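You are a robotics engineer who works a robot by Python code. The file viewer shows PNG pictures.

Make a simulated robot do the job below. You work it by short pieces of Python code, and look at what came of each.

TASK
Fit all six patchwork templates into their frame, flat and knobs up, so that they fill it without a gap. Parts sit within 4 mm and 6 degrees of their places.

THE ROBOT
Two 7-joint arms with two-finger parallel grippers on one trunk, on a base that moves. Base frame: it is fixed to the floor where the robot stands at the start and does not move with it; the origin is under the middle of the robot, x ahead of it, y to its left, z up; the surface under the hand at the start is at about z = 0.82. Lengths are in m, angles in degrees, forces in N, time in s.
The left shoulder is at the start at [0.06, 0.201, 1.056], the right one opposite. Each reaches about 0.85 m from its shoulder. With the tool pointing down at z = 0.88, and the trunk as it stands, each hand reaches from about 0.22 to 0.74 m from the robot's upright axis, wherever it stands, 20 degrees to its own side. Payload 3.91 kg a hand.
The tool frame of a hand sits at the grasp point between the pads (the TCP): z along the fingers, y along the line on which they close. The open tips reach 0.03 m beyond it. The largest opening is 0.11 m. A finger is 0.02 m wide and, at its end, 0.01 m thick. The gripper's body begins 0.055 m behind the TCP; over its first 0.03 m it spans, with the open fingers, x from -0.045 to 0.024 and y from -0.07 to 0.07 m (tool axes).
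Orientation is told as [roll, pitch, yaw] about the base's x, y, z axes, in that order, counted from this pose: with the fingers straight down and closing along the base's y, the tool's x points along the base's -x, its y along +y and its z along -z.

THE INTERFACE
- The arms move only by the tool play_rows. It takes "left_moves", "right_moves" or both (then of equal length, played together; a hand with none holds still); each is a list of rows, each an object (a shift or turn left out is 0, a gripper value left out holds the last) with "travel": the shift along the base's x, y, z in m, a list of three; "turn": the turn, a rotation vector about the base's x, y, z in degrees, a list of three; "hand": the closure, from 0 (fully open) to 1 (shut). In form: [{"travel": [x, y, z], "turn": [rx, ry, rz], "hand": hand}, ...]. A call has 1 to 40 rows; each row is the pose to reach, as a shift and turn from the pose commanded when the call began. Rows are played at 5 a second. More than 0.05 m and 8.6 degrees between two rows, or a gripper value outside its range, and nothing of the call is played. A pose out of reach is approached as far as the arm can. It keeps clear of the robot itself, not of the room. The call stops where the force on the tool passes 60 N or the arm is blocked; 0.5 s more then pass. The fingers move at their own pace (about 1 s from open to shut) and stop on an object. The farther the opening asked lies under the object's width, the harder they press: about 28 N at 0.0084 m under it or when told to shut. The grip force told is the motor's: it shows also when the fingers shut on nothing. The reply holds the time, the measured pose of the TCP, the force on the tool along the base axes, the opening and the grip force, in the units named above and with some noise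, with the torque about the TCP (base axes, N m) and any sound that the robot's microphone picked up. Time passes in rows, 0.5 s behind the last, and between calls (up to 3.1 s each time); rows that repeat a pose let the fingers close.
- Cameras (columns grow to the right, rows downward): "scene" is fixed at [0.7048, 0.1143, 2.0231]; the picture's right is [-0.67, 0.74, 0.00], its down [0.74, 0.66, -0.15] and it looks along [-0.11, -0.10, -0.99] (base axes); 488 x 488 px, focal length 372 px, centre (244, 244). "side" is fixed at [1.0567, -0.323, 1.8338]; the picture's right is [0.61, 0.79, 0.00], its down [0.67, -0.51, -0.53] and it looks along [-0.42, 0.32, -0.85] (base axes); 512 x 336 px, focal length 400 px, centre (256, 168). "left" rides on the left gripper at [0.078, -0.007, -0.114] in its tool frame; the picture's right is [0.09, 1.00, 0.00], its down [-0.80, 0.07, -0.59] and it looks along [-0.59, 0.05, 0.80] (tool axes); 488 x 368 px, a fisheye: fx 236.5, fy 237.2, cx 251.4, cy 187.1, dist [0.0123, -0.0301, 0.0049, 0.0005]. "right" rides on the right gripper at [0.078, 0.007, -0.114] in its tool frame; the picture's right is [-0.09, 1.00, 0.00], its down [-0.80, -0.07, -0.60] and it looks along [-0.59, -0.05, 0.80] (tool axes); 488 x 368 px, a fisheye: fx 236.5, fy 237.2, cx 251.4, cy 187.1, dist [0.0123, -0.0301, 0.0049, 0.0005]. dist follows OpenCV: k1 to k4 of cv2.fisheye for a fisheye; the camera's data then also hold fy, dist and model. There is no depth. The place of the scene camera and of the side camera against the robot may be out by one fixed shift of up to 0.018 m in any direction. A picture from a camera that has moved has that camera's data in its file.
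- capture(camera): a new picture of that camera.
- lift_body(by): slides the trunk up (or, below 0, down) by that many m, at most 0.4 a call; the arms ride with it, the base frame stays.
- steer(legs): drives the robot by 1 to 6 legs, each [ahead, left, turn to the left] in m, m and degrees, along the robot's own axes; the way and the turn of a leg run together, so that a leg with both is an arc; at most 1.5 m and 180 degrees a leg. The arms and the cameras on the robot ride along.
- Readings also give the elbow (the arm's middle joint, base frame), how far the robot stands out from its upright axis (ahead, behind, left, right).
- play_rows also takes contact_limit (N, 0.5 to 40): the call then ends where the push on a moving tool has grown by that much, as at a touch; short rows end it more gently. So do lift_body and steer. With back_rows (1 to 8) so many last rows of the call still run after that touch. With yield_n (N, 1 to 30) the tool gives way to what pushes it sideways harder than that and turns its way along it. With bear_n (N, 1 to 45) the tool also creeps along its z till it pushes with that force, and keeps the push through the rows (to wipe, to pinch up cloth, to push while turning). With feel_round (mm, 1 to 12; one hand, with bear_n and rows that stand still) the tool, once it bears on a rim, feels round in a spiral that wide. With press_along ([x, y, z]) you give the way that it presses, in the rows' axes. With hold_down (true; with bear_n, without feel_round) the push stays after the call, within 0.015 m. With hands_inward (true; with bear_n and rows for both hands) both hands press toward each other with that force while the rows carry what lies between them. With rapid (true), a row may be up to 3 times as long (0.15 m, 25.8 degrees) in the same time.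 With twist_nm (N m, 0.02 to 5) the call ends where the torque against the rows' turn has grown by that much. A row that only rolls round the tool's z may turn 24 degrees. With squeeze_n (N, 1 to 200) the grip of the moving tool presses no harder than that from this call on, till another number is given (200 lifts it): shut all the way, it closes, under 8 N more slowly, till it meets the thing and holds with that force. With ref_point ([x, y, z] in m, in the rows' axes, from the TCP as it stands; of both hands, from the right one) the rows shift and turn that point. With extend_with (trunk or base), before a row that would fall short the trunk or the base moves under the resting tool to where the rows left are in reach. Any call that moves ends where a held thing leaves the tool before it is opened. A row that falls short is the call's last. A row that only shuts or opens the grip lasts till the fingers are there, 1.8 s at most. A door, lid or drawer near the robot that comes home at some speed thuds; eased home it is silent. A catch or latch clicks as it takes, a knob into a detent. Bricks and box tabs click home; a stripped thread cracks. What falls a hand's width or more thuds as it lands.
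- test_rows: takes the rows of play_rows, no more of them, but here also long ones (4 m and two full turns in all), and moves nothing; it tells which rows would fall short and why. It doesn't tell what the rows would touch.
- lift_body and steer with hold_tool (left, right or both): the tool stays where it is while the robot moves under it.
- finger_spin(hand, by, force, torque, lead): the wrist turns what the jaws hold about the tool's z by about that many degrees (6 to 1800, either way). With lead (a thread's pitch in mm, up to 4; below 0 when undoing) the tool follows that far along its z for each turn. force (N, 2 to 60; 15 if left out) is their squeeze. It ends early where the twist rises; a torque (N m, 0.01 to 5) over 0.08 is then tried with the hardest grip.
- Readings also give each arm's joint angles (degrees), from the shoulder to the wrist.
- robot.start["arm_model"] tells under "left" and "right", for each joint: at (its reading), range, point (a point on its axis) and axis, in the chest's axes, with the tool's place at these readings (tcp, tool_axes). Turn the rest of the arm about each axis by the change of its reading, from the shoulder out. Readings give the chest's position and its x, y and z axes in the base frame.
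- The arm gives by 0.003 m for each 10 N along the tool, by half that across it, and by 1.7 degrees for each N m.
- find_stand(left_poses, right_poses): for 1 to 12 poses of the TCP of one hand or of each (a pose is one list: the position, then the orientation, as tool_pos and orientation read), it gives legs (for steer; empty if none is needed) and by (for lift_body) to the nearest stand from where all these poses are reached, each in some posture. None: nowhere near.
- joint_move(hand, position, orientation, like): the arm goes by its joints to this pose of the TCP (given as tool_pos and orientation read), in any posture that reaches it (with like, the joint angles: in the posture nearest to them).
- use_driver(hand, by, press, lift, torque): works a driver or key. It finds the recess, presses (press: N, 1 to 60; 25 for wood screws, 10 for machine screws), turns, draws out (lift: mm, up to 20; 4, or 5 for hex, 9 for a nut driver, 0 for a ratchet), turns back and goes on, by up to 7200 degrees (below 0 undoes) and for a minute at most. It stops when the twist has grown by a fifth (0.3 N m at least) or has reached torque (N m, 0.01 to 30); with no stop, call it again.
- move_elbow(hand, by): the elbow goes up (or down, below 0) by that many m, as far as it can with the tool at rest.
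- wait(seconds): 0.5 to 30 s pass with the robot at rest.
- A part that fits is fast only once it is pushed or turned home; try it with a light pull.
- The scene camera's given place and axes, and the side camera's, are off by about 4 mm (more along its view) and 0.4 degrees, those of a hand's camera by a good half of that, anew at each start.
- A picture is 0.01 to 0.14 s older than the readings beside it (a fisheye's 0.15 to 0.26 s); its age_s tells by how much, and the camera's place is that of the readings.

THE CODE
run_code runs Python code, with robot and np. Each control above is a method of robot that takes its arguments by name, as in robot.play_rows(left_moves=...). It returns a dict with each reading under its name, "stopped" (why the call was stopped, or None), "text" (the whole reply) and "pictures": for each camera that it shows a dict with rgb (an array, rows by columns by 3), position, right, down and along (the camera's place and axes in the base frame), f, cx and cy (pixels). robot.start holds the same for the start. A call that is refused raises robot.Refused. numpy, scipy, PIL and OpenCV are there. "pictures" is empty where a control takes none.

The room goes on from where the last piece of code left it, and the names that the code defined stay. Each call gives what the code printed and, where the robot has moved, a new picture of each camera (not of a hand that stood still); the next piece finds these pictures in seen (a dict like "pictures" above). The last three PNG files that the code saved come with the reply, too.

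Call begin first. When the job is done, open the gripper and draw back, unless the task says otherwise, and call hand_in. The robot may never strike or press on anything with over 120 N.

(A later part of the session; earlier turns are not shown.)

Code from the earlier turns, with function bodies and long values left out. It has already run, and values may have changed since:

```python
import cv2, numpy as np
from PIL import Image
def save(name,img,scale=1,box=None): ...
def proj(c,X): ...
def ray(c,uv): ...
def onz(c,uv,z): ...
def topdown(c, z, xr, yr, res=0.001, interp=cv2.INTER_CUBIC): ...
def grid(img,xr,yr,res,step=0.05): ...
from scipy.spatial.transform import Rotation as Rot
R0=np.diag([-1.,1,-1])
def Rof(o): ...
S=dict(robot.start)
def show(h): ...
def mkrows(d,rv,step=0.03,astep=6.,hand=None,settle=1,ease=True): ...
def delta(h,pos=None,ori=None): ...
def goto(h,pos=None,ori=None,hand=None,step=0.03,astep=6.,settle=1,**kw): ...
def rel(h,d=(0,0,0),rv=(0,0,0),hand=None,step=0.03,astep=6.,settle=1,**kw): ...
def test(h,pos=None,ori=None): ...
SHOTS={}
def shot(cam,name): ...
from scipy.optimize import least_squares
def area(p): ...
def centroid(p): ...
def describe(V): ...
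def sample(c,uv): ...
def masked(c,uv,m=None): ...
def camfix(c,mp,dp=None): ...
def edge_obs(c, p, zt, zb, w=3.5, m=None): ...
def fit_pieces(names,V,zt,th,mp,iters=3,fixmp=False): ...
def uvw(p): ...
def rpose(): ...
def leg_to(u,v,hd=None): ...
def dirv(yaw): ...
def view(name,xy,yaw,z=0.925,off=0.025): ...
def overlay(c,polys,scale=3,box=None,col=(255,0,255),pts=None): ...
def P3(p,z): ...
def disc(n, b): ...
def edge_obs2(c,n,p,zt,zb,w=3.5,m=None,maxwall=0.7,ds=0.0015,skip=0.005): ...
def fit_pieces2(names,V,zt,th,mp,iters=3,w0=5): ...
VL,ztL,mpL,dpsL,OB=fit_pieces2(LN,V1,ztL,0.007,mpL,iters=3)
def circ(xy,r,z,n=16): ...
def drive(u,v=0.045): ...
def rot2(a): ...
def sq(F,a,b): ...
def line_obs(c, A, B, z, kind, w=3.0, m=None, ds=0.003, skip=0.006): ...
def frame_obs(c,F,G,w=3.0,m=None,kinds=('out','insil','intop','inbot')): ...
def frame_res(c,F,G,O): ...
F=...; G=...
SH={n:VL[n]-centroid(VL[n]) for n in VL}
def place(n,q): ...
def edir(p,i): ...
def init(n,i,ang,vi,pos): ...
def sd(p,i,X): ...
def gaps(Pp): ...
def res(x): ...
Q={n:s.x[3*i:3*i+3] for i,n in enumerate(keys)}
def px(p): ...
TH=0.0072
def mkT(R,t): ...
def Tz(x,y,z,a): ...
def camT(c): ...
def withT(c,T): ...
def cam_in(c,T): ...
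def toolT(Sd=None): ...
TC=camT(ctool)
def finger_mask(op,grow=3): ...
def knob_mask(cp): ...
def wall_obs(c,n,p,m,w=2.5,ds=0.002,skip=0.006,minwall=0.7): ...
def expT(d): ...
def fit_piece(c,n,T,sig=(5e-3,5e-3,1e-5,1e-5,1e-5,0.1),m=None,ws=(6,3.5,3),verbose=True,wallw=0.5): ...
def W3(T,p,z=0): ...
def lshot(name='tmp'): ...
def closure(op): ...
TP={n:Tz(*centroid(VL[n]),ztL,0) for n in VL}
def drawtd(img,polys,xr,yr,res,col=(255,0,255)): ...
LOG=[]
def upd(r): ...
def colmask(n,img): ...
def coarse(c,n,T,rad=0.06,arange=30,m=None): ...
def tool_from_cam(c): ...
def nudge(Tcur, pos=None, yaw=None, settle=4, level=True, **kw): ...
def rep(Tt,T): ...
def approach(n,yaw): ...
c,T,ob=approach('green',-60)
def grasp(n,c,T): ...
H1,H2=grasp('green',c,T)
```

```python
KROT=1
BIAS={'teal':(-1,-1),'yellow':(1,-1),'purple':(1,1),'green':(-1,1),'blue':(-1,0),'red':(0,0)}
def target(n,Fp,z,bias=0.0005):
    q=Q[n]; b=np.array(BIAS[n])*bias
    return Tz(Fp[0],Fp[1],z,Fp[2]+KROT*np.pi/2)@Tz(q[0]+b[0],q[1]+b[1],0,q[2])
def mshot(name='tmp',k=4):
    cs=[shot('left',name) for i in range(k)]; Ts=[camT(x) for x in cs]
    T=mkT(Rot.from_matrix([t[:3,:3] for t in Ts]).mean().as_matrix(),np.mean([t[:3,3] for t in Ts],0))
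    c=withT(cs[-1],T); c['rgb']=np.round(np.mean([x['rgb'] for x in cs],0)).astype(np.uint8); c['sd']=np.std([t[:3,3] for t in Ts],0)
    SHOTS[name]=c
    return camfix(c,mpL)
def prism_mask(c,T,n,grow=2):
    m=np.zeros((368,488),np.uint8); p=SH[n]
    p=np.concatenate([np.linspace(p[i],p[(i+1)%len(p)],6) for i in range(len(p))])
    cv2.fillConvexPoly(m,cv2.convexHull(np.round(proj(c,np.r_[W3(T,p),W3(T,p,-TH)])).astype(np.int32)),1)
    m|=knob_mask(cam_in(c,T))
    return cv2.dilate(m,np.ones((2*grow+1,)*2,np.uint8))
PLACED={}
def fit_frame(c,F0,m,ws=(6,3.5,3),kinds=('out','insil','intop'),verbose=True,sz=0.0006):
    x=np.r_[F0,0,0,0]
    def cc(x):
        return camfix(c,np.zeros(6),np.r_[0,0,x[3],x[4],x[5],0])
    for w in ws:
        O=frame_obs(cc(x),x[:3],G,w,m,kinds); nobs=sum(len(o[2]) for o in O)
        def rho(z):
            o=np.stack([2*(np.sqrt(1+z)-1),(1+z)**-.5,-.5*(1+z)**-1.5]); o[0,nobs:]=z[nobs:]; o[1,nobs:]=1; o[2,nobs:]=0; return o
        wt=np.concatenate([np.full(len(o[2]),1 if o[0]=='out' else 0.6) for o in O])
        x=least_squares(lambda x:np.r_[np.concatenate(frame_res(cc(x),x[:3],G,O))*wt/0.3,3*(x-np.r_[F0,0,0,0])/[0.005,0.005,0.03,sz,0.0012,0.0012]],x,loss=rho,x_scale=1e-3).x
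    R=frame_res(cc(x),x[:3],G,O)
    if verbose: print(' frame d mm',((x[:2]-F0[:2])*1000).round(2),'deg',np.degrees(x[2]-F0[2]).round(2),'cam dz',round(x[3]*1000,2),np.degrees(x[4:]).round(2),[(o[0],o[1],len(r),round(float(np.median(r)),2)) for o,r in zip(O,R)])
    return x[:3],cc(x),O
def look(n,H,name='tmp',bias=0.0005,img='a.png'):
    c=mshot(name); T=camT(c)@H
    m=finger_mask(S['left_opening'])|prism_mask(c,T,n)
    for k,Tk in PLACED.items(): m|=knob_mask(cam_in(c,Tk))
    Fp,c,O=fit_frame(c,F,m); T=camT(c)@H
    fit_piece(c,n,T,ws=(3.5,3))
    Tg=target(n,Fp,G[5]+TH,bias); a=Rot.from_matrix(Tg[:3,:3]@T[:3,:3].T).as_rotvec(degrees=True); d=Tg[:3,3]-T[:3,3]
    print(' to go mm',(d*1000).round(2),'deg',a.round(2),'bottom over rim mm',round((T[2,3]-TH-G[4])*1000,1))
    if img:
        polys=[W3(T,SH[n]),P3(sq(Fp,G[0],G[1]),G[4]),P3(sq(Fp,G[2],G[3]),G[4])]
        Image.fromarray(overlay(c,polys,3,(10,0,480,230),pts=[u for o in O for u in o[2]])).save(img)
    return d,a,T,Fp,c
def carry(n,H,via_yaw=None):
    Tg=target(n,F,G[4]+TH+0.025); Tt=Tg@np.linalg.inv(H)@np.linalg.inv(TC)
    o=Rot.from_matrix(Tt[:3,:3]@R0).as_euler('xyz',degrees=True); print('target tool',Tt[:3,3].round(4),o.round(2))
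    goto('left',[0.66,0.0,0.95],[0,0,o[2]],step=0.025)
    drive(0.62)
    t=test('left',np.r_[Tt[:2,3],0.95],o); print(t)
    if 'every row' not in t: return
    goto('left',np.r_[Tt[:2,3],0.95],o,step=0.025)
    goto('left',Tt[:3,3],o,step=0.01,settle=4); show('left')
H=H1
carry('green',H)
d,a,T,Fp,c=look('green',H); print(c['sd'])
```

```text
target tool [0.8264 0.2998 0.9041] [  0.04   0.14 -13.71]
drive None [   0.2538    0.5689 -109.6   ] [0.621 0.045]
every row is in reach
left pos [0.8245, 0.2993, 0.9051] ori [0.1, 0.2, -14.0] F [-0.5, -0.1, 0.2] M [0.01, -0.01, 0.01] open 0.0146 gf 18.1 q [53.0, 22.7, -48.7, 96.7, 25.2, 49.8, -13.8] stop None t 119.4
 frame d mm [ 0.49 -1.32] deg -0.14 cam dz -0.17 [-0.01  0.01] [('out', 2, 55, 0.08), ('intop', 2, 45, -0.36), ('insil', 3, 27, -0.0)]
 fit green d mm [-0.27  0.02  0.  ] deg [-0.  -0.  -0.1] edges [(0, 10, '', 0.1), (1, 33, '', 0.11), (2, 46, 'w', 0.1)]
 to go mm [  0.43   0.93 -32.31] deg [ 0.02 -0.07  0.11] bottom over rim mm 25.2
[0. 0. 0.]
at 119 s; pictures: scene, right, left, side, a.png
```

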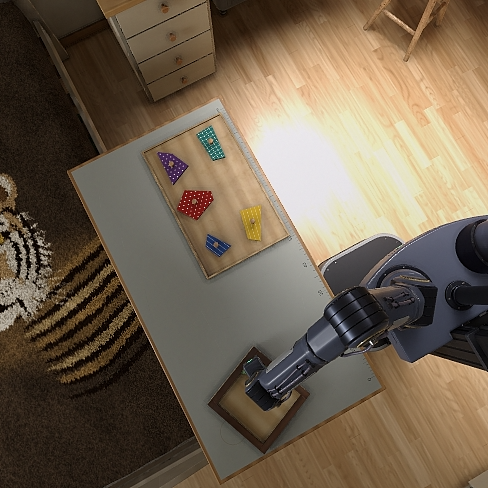

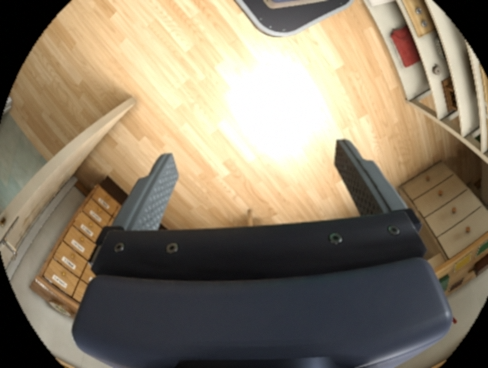

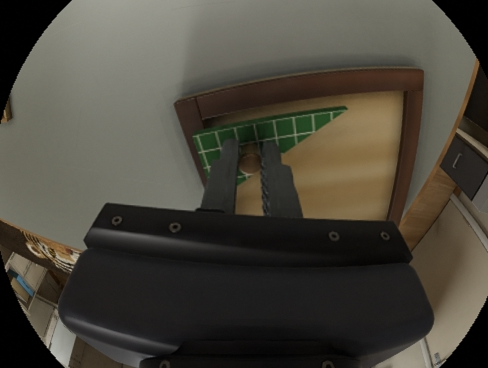

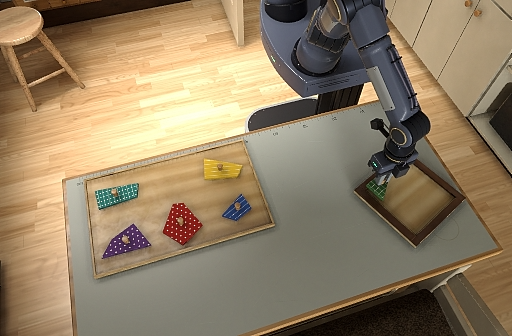

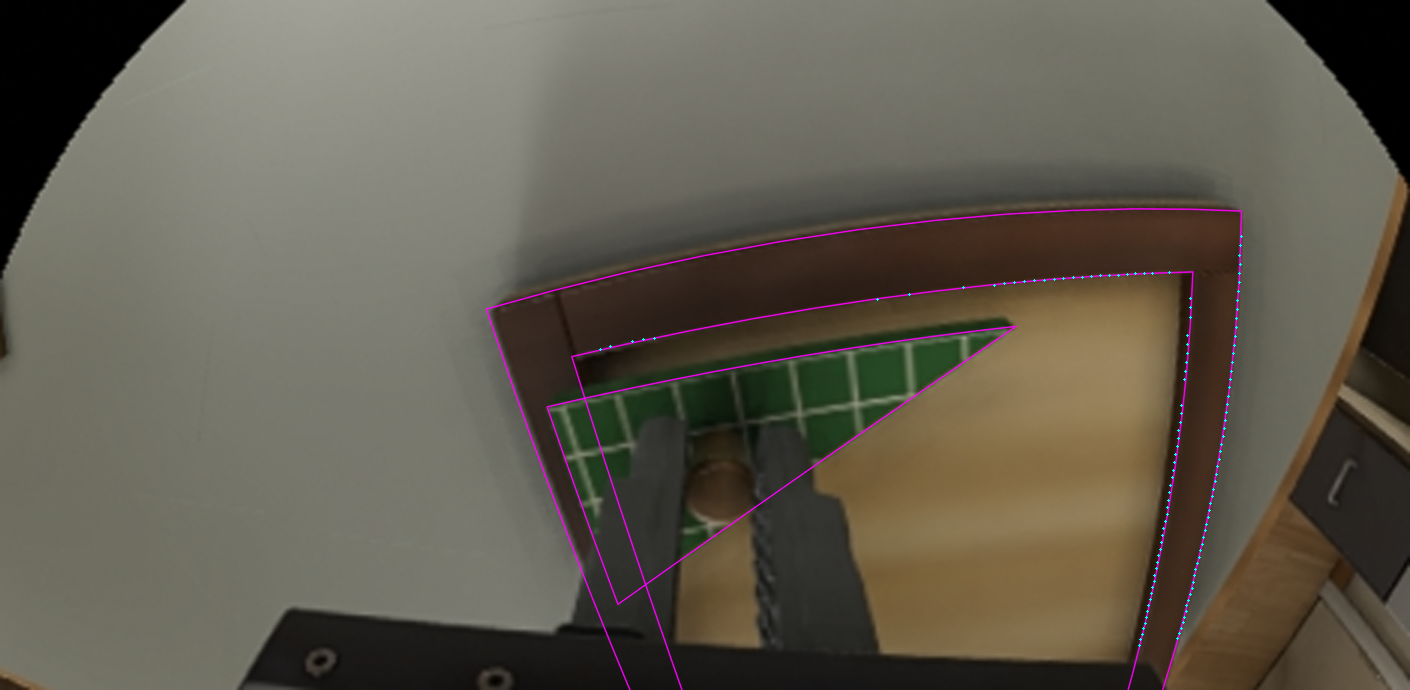

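```python
def mshot(name='tmp',k=4):
    cs=[]
    for i in range(k):
        if i: upd(robot.wait(seconds=0.5))
        cs.append(shot('left',name))
    Ts=[camT(x) for x in cs]
    T=mkT(Rot.from_matrix([t[:3,:3] for t in Ts]).mean().as_matrix(),np.mean([t[:3,3] for t in Ts],0))
    c=withT(cs[-1],T); c['rgb']=np.round(np.mean([x['rgb'] for x in cs],0)).astype(np.uint8); c['sd']=np.std([t[:3,3] for t in Ts],0)
    c['all']=np.array([t[:3,3] for t in Ts]); c['raw']=[x['rgb'] for x in cs]
    SHOTS[name]=c
    return camfix(c,mpL)
def inward(n): return -(rot2(F[2]+KROT*np.pi/2)@np.array(BIAS[n],float))
dd=d.copy(); dd[:2]+=0.002*inward('green'); dd[2]=-(T[2,3]-TH-G[4]-0.002)
rel('left',dd,a,step=0.005,settle=3,contact_limit=3); show('left')
d,a,T,Fp,c=look('green',H,'g_rim'); print(c['all'].round(4)); print([float(np.abs(x.astype(int)-c['raw'][0]).mean()) for x in c['raw']])
save('b.png',np.clip(c['rgb']*1.8,0,255).astype(np.uint8),6,(160,80,380,200))
```

```text
left pos [0.8283, 0.3008, 0.8815] ori [0.1, 0.2, -14.0] F [0.3, -0.2, -0.6] M [-0.03, 0.0, 0.03] open 0.0146 gf 18.3 q [56.1, 25.8, -46.4, 97.0, 28.4, 47.2, -16.7] stop None t 121.6
 frame d mm [ 0.81 -0.6 ] deg -0.13 cam dz 0.43 [-0. -0.] [('out', 0, 5, -0.27), ('out', 2, 53, 0.1), ('intop', 2, 39, -0.53), ('insil', 3, 17, -0.03)]
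 fit green d mm [-0.11 -0.14  0.  ] deg [-0.   -0.   -0.13] edges [(0, 10, '', 0.0), (1, 33, '', 0.02), (2, 49, 'w', 0.02)]
 to go mm [-1.91 -1.48 -8.62] deg [-0.08  0.    0.11] bottom over rim mm 1.5
[[0.752  0.3131 0.9947]
 [0.752  0.313  0.9948]
 [0.752  0.313  0.9947]
 [0.752  0.313  0.9947]]
[0.0, 4.0880349400095035, 6.141432421596579, 6.192764017581373]
at 123 s; pictures: scene, left, side, a.png, b.png
```

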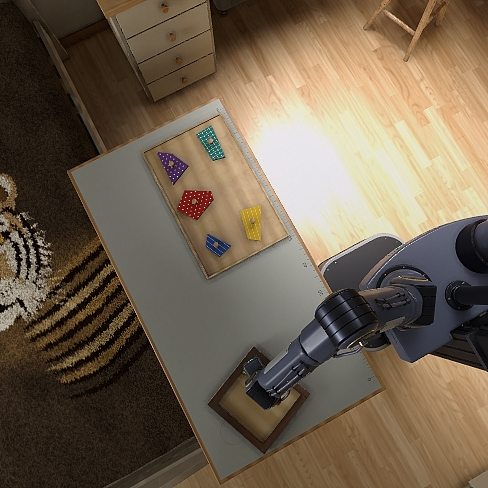

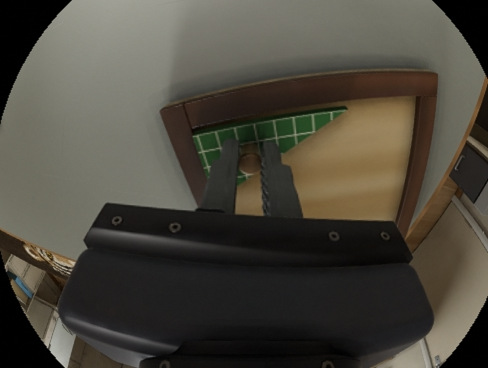

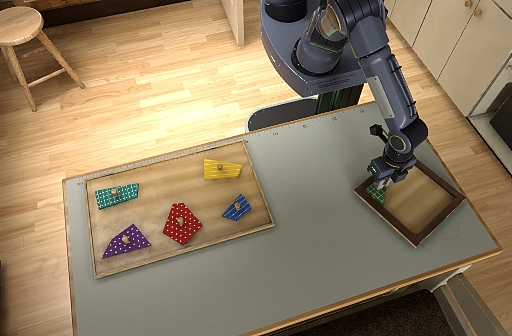

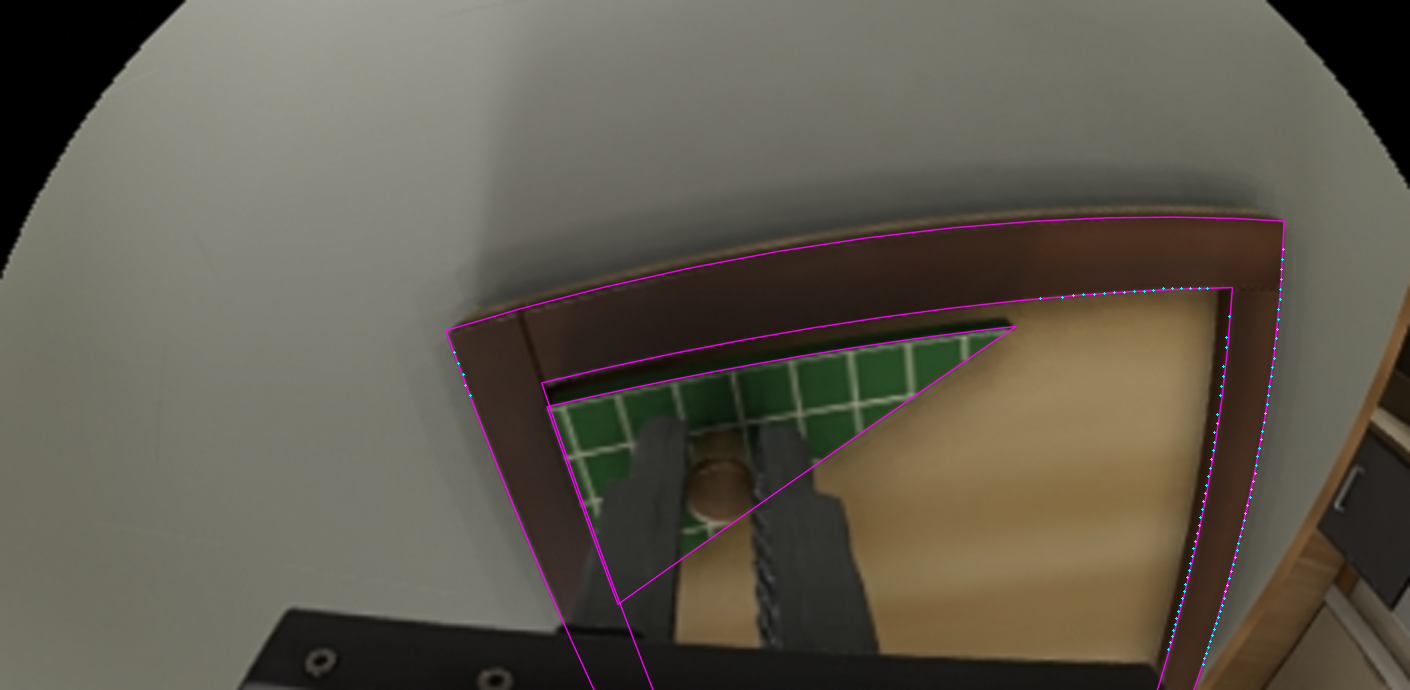

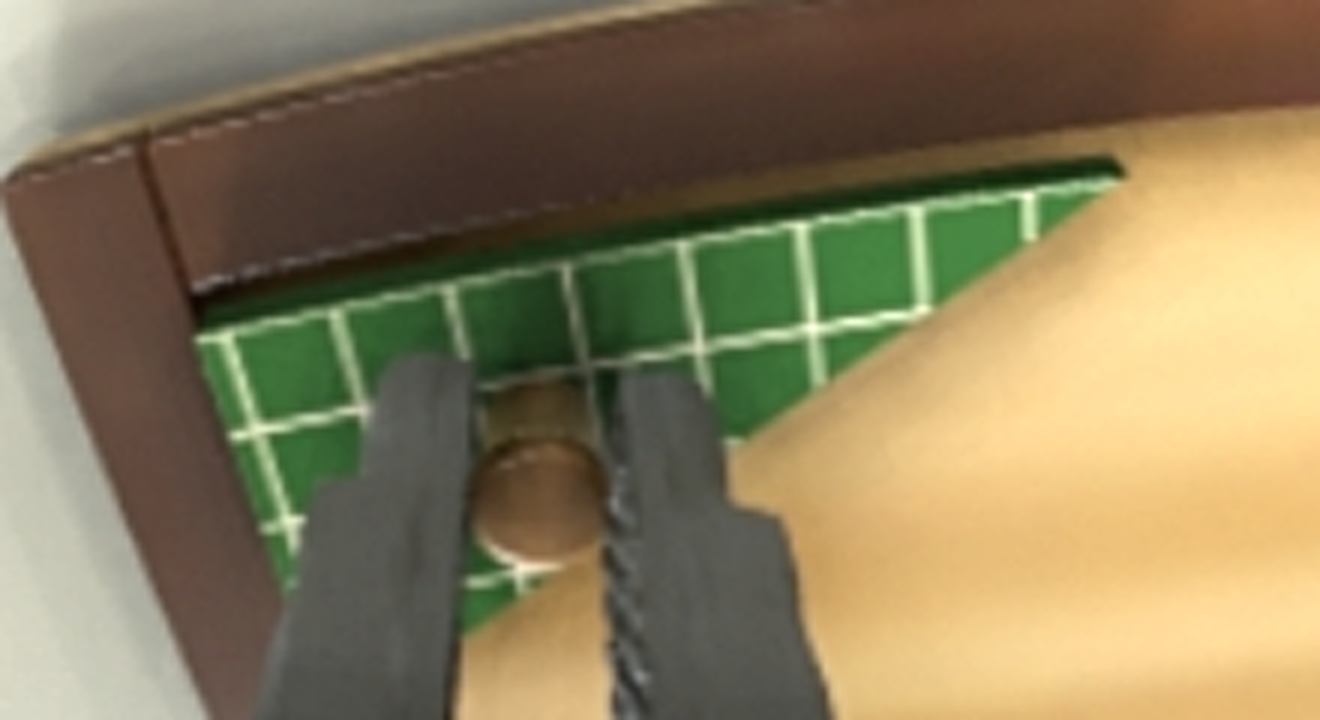

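```python
def mshot(name='tmp',k=1): return camfix(shot('left',name),mpL)
def mf(): return S.get('left_mean force')
rel('left',(0,0,-0.005),step=0.002,settle=2,contact_limit=3); print(mf())
rel('left',(d[0],d[1],0),a,step=0.001,settle=4,contact_limit=3); print(mf()); show('left')
d,a,T,Fp,c=look('green',H,'g_in')
save('b.png',np.clip(c['rgb']*1.8,0,255).astype(np.uint8),6,(160,80,380,200))
```

```text
[-0.1, 0.0, -0.17]
[0.2, 0.07, -0.03]
left pos [0.8263, 0.3001, 0.8759] ori [0.1, 0.2, -14.0] F [-0.4, -0.6, 0.4] M [0.01, 0.0, 0.02] open 0.0146 gf 17.2 q [56.1, 26.3, -46.0, 97.4, 28.8, 46.3, -16.7] stop None t 126.7
 frame d mm [ 0.11 -0.16] deg -0.12 cam dz -0.28 [-0.02  0.01] [('out', 2, 52, 0.18), ('intop', 2, 41, -0.51), ('insil', 3, 19, 0.03)]
 fit green d mm [-0.05 -0.16 -0.  ] deg [ 0.    0.   -0.03] edges [(0, 10, '', -0.07), (1, 33, '', -0.03), (2, 49, 'w', -0.09)]
 to go mm [ 0.31 -0.37 -3.78] deg [-0.01 -0.01  0.15] bottom over rim mm -3.3
at 127 s; pictures: scene, left, side, a.png, b.png
```

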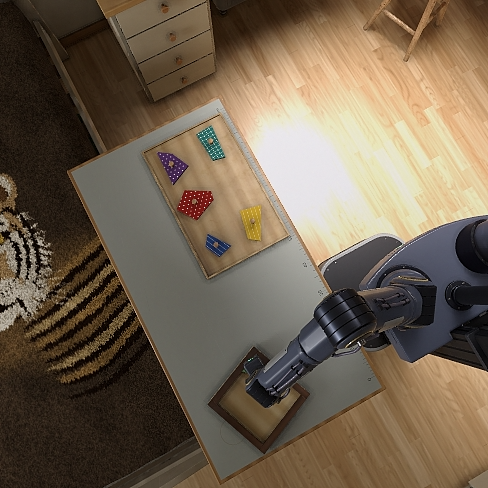

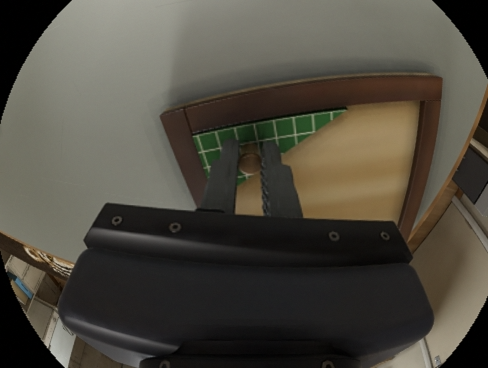

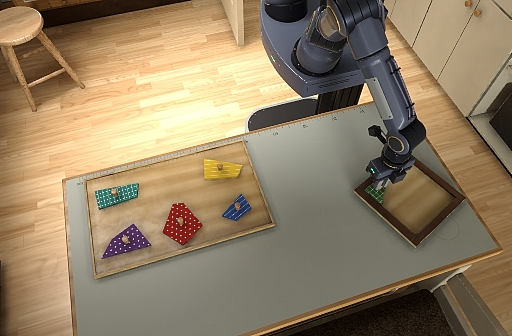

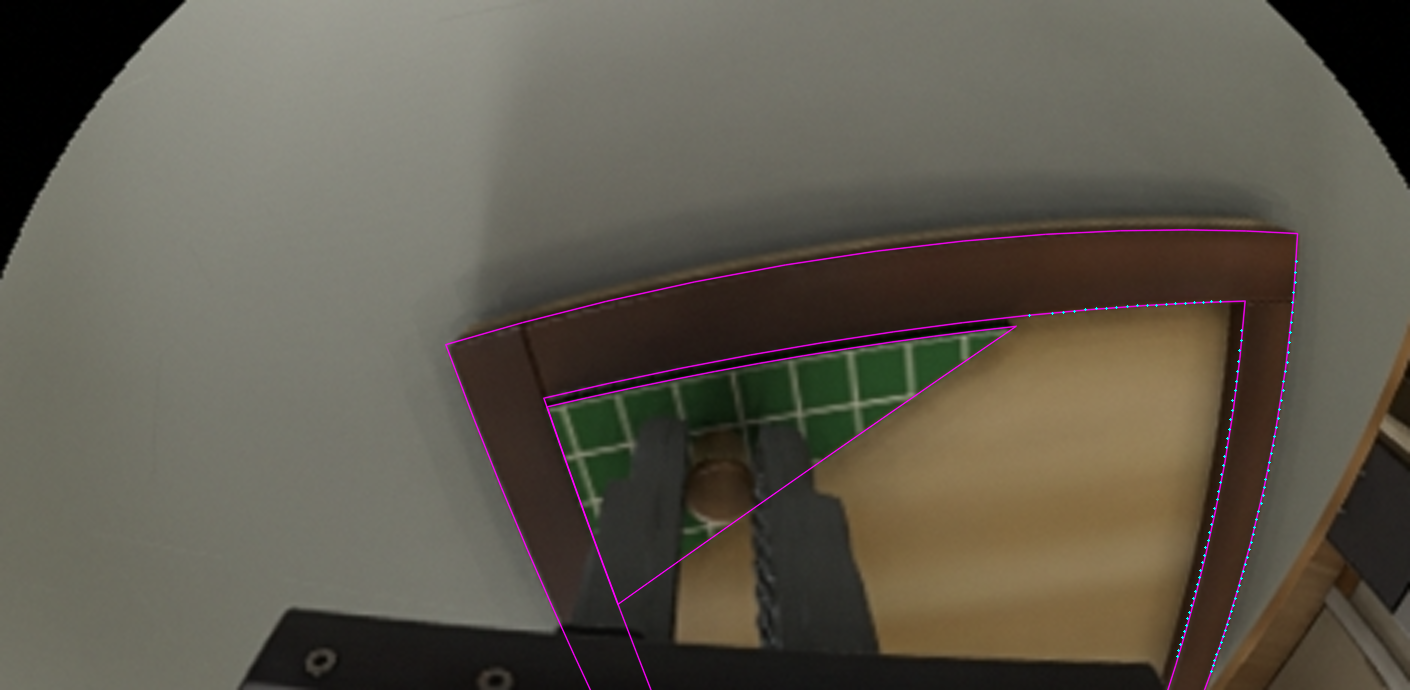

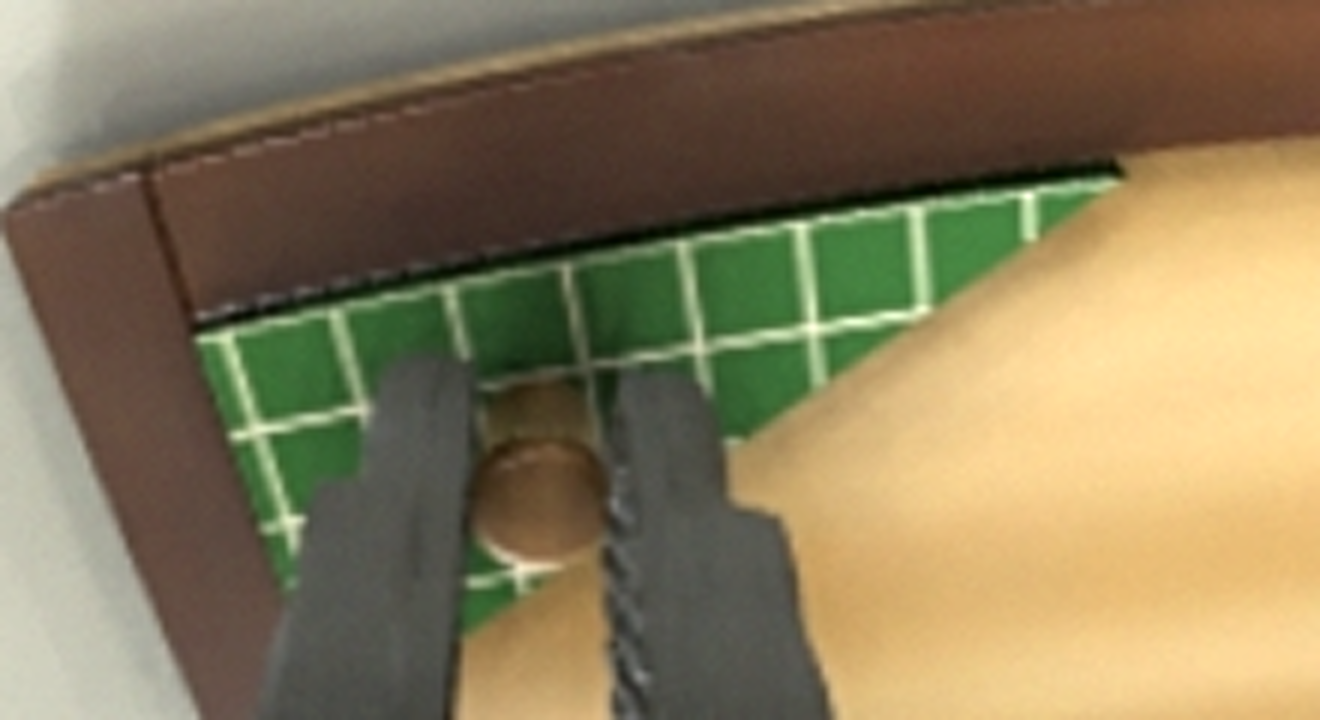

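```python
r=rel('left',(0,-0.0003,-0.008),step=0.001,settle=0,contact_limit=2.5); show('left')
upd(robot.wait(seconds=0.6)); print(mf())
d,a,T,Fp,c=look('green',H,'g_down')
```

```text
STOPPED stopped in row 6 (left hand): the force on the tool changed by as much as was asked; the commanded pose now lies on the row's line, as far along as the tool got
left pos [0.8258, 0.3009, 0.8736] ori [0.1, 0.2, -14.0] F [-0.6, -0.2, 0.9] M [-0.05, 0.0, 0.01] open 0.0146 gf 17.9 q [56.4, 26.6, -45.7, 97.4, 29.1, 46.1, -17.1] stop stopped in row 6 (left hand): the force on the tool changed by as much as was asked; the commanded pose now lies on the row's line, as far along as the tool got t 128.4
[-0.23, -0.44, 0.88]
 frame d mm [ 0.76 -0.38] deg -0.16 cam dz -0.27 [-0.02  0.01] [('out', 2, 52, 0.13), ('intop', 2, 37, -0.54), ('insil', 3, 19, 0.01)]
 fit green d mm [ 0.09 -0.25 -0.  ] deg [-0.    0.    0.02] edges [(0, 10, '', -0.01), (1, 33, '', -0.05), (2, 49, 'w', -0.01)]
 to go mm [-0.01 -0.69 -1.28] deg [ 0.04 -0.03  0.14] bottom over rim mm -5.8
at 129 s; pictures: scene, side, a.png
```

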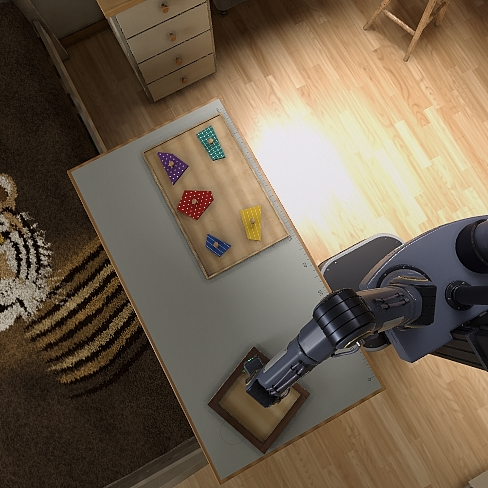

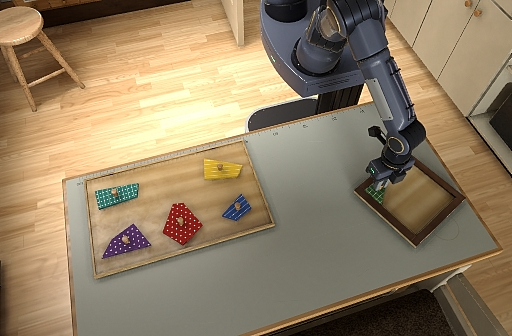

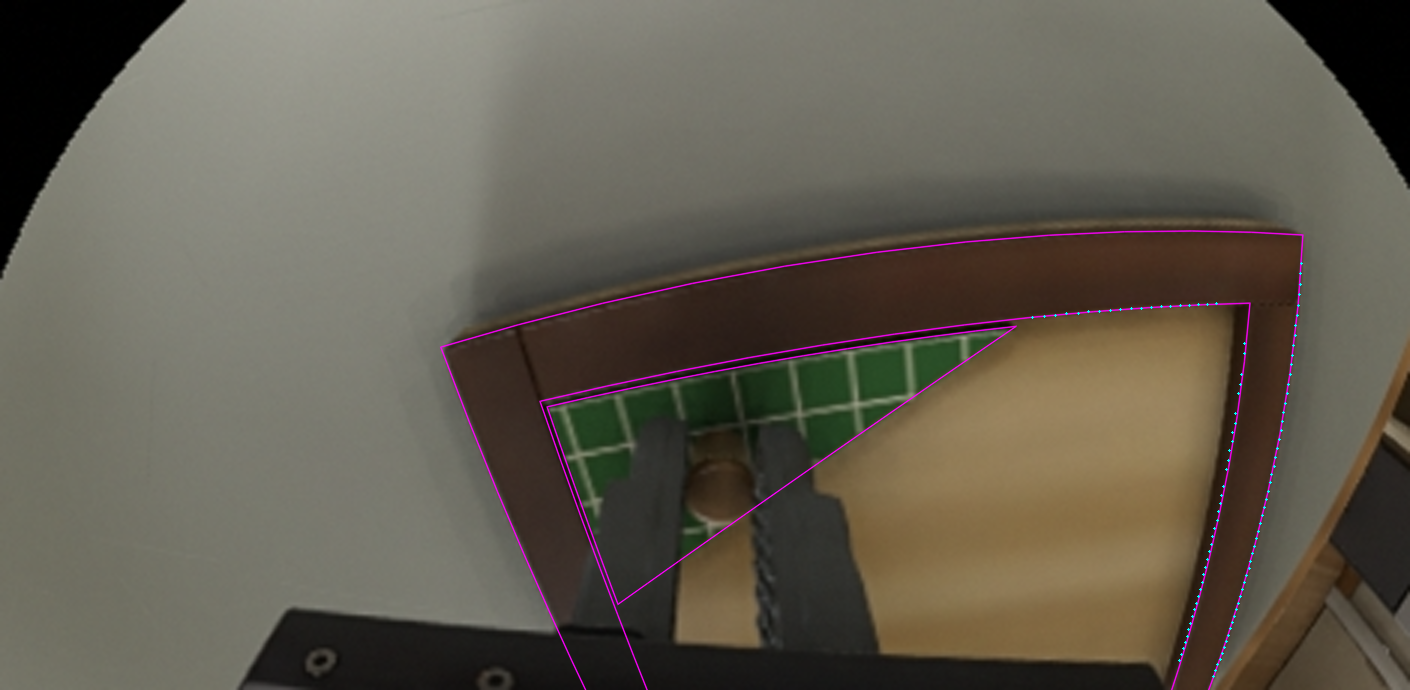

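```python
rel('left',(0,-0.0009,0),a*[0,0,1],settle=4); print(mf())
d,a,T,Fp,c=look('green',H,'g_down',img=None)
def release():
    upd(robot.play_rows(left_moves=[{'hand':closure(0.02)}]*2+[{'hand':closure(0.034)}]*3)); show('left')
    rel('left',(0,0,0.02),step=0.005,settle=0); rel('left',(0,0,0.03),step=0.015,settle=1)
def check(names,xy,yaw,z=0.915,off=0.05,name='chk',img='a.png'):
    goto('left',np.r_[np.array(xy)+off*dirv(yaw),z],[0,0,yaw],settle=4,hand=closure(0.08))
    c=lshot(name); m=finger_mask(S['left_opening']); m2=m.copy()
    for k in names: m2|=knob_mask(cam_in(c,target(k,F,ZP)))
    Fp,c,O=fit_frame(c,F,m2,kinds=('out','insil') if len(names)>1 else ('out','insil','intop')); polys=[P3(sq(Fp,G[0],G[1]),G[4]),P3(sq(Fp,G[2],G[3]),G[4])]; out={}
    for k in names:
        Tg=target(k,Fp,ZP); T,ob=fit_piece(c,k,Tg,m=m,ws=(4,3.5,3),verbose=False); polys.append(W3(T,SH[k]))
        TF=Tz(Fp[0],Fp[1],0,Fp[2]); out[k]=np.linalg.inv(TF)@T
        print(' ',k,'off target mm',((T[:2,3]-Tg[:2,3])*1000).round(2),'deg',Rot.from_matrix(T[:3,:3]@Tg[:3,:3].T).as_rotvec(degrees=True)[2].round(2),'obs',np.bincount([o[0] for o in ob],minlength=len(SH[k])))
    xr=(F[0]-0.12,F[0]+0.12); yr=(F[1]-0.12,F[1]+0.12); td=topdown(c,ZP-0.0005,xr,yr,0.0003)
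    td=np.clip(255*(td/255.)**0.7,0,255).astype(np.uint8)
    Image.fromarray(np.hstack([td,drawtd(td,[p[:,:2] for p in polys],xr,yr,0.0003)])).save(img)
    return out
ZP=0.8382
release()
o=check(['green'],(0.84,0.32),0)
```

```text
[0.08, 1.26, -0.47]
 frame d mm [-0.71 -0.6 ] deg -0.02 cam dz -0.09 [-0.02  0.  ] [('out', 0, 8, -0.02), ('out', 2, 51, 0.13), ('intop', 2, 39, -0.64), ('insil', 3, 21, 0.03)]
 fit green d mm [ 0.11 -0.17 -0.  ] deg [0. 0. 0.] edges [(0, 9, '', -0.02), (1, 33, '', -0.07), (2, 49, 'w', -0.03)]
 to go mm [-0.08  0.11 -1.72] deg [-0.15 -0.02 -0.34] bottom over rim mm -5.4
left pos [0.8273, 0.3, 0.8736] ori [0.0, -0.1, -13.5] F [0.3, 0.3, 0.3] M [-0.01, -0.04, 0.03] open 0.0346 gf 0.1 q [56.4, 26.5, -45.7, 97.6, 29.3, 45.8, -16.7] stop None t 131.9
 frame d mm [ 0.56 -0.43] deg -0.15 cam dz 0.56 [ 0. -0.] [('out', 0, 22, -0.08), ('out', 2, 58, 0.06), ('intop', 2, 44, -0.36), ('out', 3, 68, -0.01)]
  green off target mm [ 0.69 -0.09] deg 0.14 obs [34 77 67]
at 136 s; pictures: scene, left, side, a.png
```

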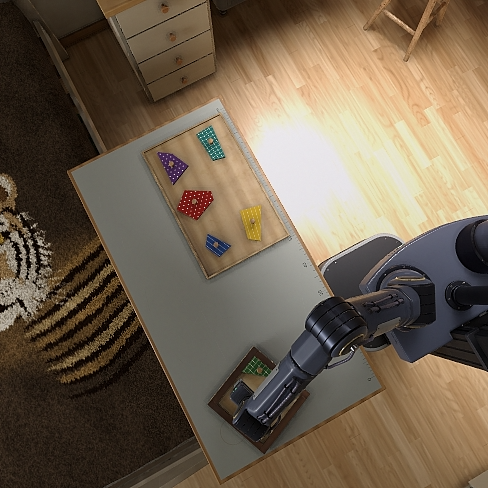

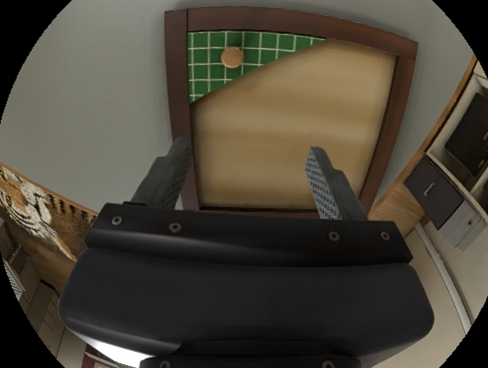

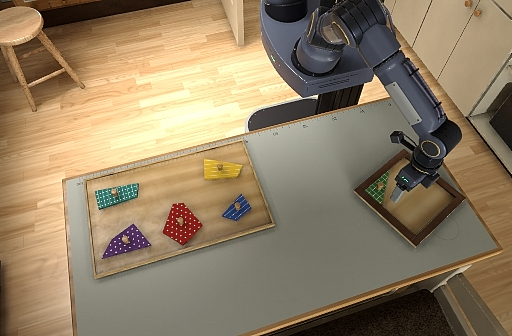

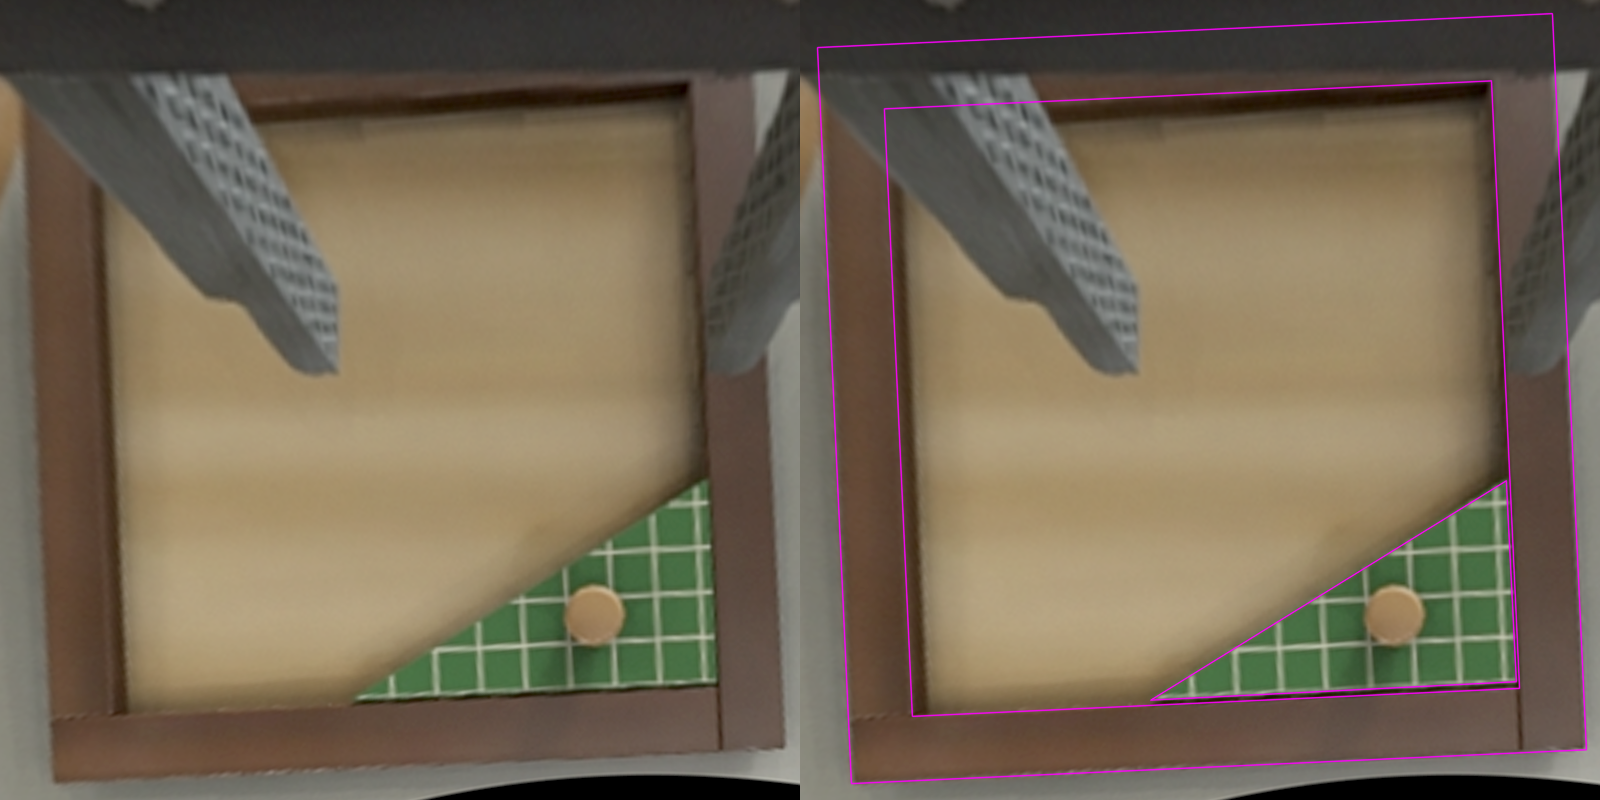

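```python
CN=['chk']
for nm,p,yaw in [('chk2',(0.86,0.30,0.93),-75),('chk3',(0.83,0.335,0.93),0),('chk4',(0.87,0.34,0.93),60)]:
    goto('left',p,[0,0,yaw],settle=4,hand=0.0); shot('left',nm); CN.append(nm)
def joint(CN,poses,G0,zp,iters=3,kinds=('out','insil','intop')):
    keys=list(poses); x=np.r_[np.concatenate([poses[k] for k in keys]),zp,1.0,G0[2],np.zeros(6*len(CN))]; k0=3*len(keys)
    def parts(x):
        Gx=G0.copy(); Gx[2]=Gx[3]=x[k0+2]
        cs=[camfix(SHOTS[n],mpL,x[k0+3+6*j:k0+9+6*j]) for j,n in enumerate(CN)]
        Ts={k:Tz(x[3*i],x[3*i+1],x[k0],x[3*i+2]) for i,k in enumerate(keys)}
        return Gx,cs,Ts,x[k0+1]
    for it in range(iters):
        Gx,cs,Ts,sc=parts(x); OF=[]; OP=[]
        for j,c in enumerate(cs):
            m=finger_mask(c['S']['left_opening'])
            for k in keys: m|=knob_mask(cam_in(c,Ts[k]))
            m2=m.copy()
            for k in keys: m2|=prism_mask(c,Ts[k],k,0)
            OF.append(frame_obs(c,F,Gx,4 if it==0 else 3,m2,kinds))
            for k in keys:
                ob=edge_obs2(cam_in(c,Ts[k]),k,SH[k]*sc,0,-TH,w=4 if it==0 else 3,m=m)
                if ob: OP.append((j,k,np.array([o[0] for o in ob]),np.array([o[2] for o in ob])))
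        def r0(x):
            Gx,cs,Ts,sc=parts(x); R=[]
            for j,c in enumerate(cs): R+=frame_res(c,F,Gx,OF[j])
            for j,k,ei,uv in OP:
                cp=cam_in(cs[j],Ts[k]); p=SH[k]*sc; A=p[ei]; e=np.roll(p,-1,0)[ei]-A; e/=np.linalg.norm(e,axis=1)[:,None]
                X=onz(cp,uv,0); R.append(((X[:,0]-A[:,0])*e[:,1]-(X[:,1]-A[:,1])*e[:,0])/(np.linalg.norm(X-cp['position'],axis=1)/236))
            return np.concatenate(R)
        nobs=len(r0(x))
        def rho(z):
            o=np.stack([2*(np.sqrt(1+z)-1),(1+z)**-.5,-.5*(1+z)**-1.5]); o[0,nobs:]=z[nobs:]; o[1,nobs:]=1; o[2,nobs:]=0; return o
        x=least_squares(lambda x:np.r_[r0(x)/0.3,3*(x[k0+3:].reshape(-1,6)/np.r_[[0.001]*3,[0.0015]*3]).ravel()],x,loss=rho,x_scale=1e-3,max_nfev=20).x
    print('n',nobs,'med',np.median(abs(r0(x))).round(3),'piece top - rim mm',round((x[k0]-G0[4])*1000,2),'scale',x[k0+1].round(4),'inner half',x[k0+2].round(5))
    print((x[k0+3:].reshape(-1,6)*np.r_[[1000]*3,[57.3]*3]).round(2))
    for i,k in enumerate(keys):
        Tg=target(k,F,0); print(k,'off target mm',((x[3*i:3*i+2]-Tg[:2,3])*1000).round(2),'deg',round((np.degrees(x[3*i+2]-np.arctan2(Tg[1,0],Tg[0,0]))+180)%360-180,2))
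    return parts(x)
def p3(T): return np.array([T[0,3],T[1,3],np.arctan2(T[1,0],T[0,0])])
Gx,cs,Ts,sc=joint(CN,{'green':p3(target('green',F,0))},G,ZP)
Image.fromarray(np.vstack([cv2.resize(np.clip(255*(SHOTS[n]['rgb'][0:200,90:420]/255.)**0.7,0,255).astype(np.uint8),None,fx=3,fy=3,interpolation=cv2.INTER_CUBIC) for n in CN[1:3]])).save('a.png')
```

```text
n 1170 med 0.13 piece top - rim mm 0.7 scale 1.0115 inner half 0.09105
[[-0.52  0.23  0.66  0.01 -0.    0.06]
 [-0.07  0.49 -0.26  0.03 -0.01 -0.  ]
 [ 0.18  0.59 -0.06  0.03  0.01  0.03]
 [-0.1  -0.85  0.25  0.03  0.06 -0.01]]
green off target mm [0.62 0.02] deg 0.01
at 147 s; pictures: scene, left, side, a.png
```

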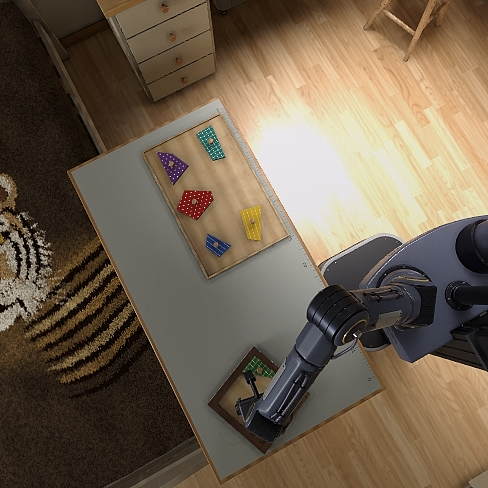

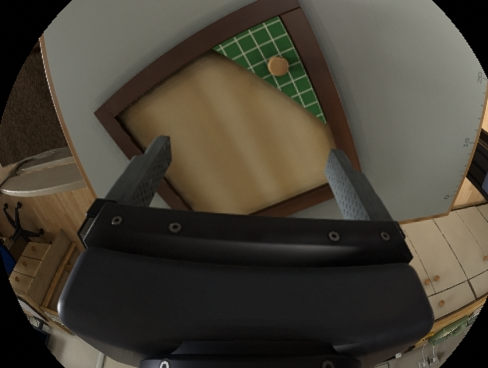

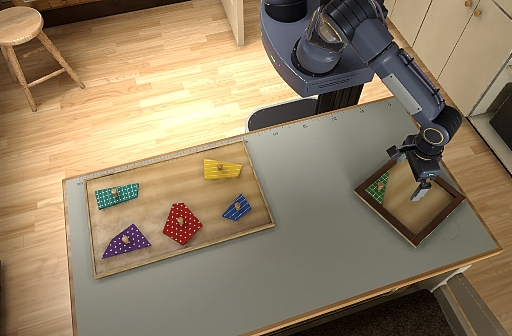

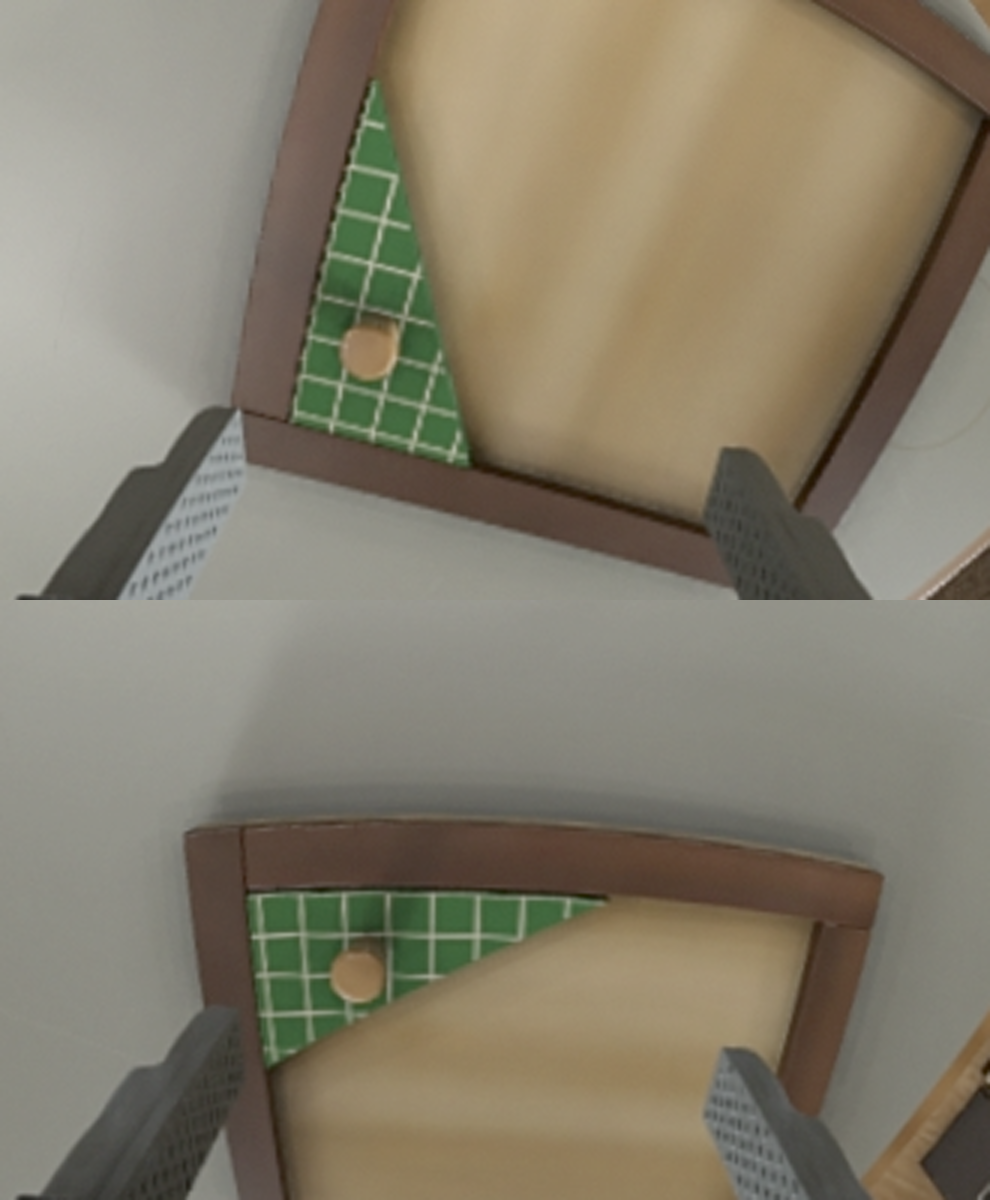

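```python
G[2]=G[3]=0.09105; ZP=0.8377; G[5]=ZP-TH
PLACED['green']=Ts['green']
def fetch(n,yaw):
    goto('left',np.r_[S['left_tool_pos'][:2],0.96],None,settle=0)
    goto('left',[0.78,0.25,0.96],[0,0,yaw],hand=closure(0.04))
    drive(0.33)
    p=np.r_[TP[n][:2,3],0.95]; t=test('left',p,[0,0,yaw]); print(t)
    if 'every row' not in t: return
    goto('left',p,[0,0,yaw],settle=1)
    goto('left',np.r_[TP[n][:2,3],0.92],[0,0,yaw],step=0.012,settle=4); show('left')
    c,T,ob=approach(n,yaw)
    Image.fromarray(overlay(c,[W3(T,SH[n])],4,(100,20,400,240),pts=[o[2] for o in ob])).save('a.png')
    return c,T,ob
c,T,ob=fetch('purple',-15)
```

```text
drive None [   0.1565    0.293  -110.1   ] [0.329 0.047]
every row is in reach
left pos [0.5385, -0.3453, 0.9198] ori [0.1, 0.0, -14.9] F [-0.6, 0.0, -0.1] M [-0.01, 0.02, 0.03] open 0.0401 gf 0.1 q [19.2, 46.0, -41.7, 60.2, 16.4, 66.9, 43.5] stop None t 160.1
 coarse purple score 0.71 shift mm 1.0 0.0 deg 0.0
 fit purple d mm [-0.73  0.53  0.  ] deg [ 0.   -0.    0.13] edges [(0, 28, 'w', -0.01), (1, 30, '', 0.05), (2, 40, '', 0.11), (3, 41, '', -0.01)]
 coarse purple score 0.59 shift mm 0.0 -2.0 deg 1.5
 fit purple d mm [-0.96  0.73 -0.  ] deg [ 0.    0.   -1.46] edges [(0, 28, 'w', -0.04), (1, 30, '', -0.13), (2, 34, '', -0.17), (3, 32, '', -0.16)]
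 piece in tool mm [ 0.7  -1.79 62.55] tool [ 0.5382 -0.3434  0.8973] [  0.02  -0.11 -14.98]
 fit purple d mm [2.08 1.93 0.  ] deg [-0.   -0.   -0.18] edges [(0, 28, 'w', 0.25), (1, 20, 'w', 0.16), (2, 29, '', 0.26), (3, 28, '', 0.14)]
 piece in tool mm [-0.79  1.1  36.81] tool [ 0.5382 -0.344   0.8715] [  0.06  -0.   -15.1 ]
left pos [0.5367, -0.3445, 0.8701] ori [0.1, 0.0, -14.9] F [0.2, 0.1, 0.2] M [-0.03, -0.01, -0.01] open 0.0401 gf 0.2 q [20.6, 50.3, -41.3, 62.2, 19.1, 61.1, 42.1] stop None t 164.1
at 164 s; pictures: scene, right, left, side, a.png
```

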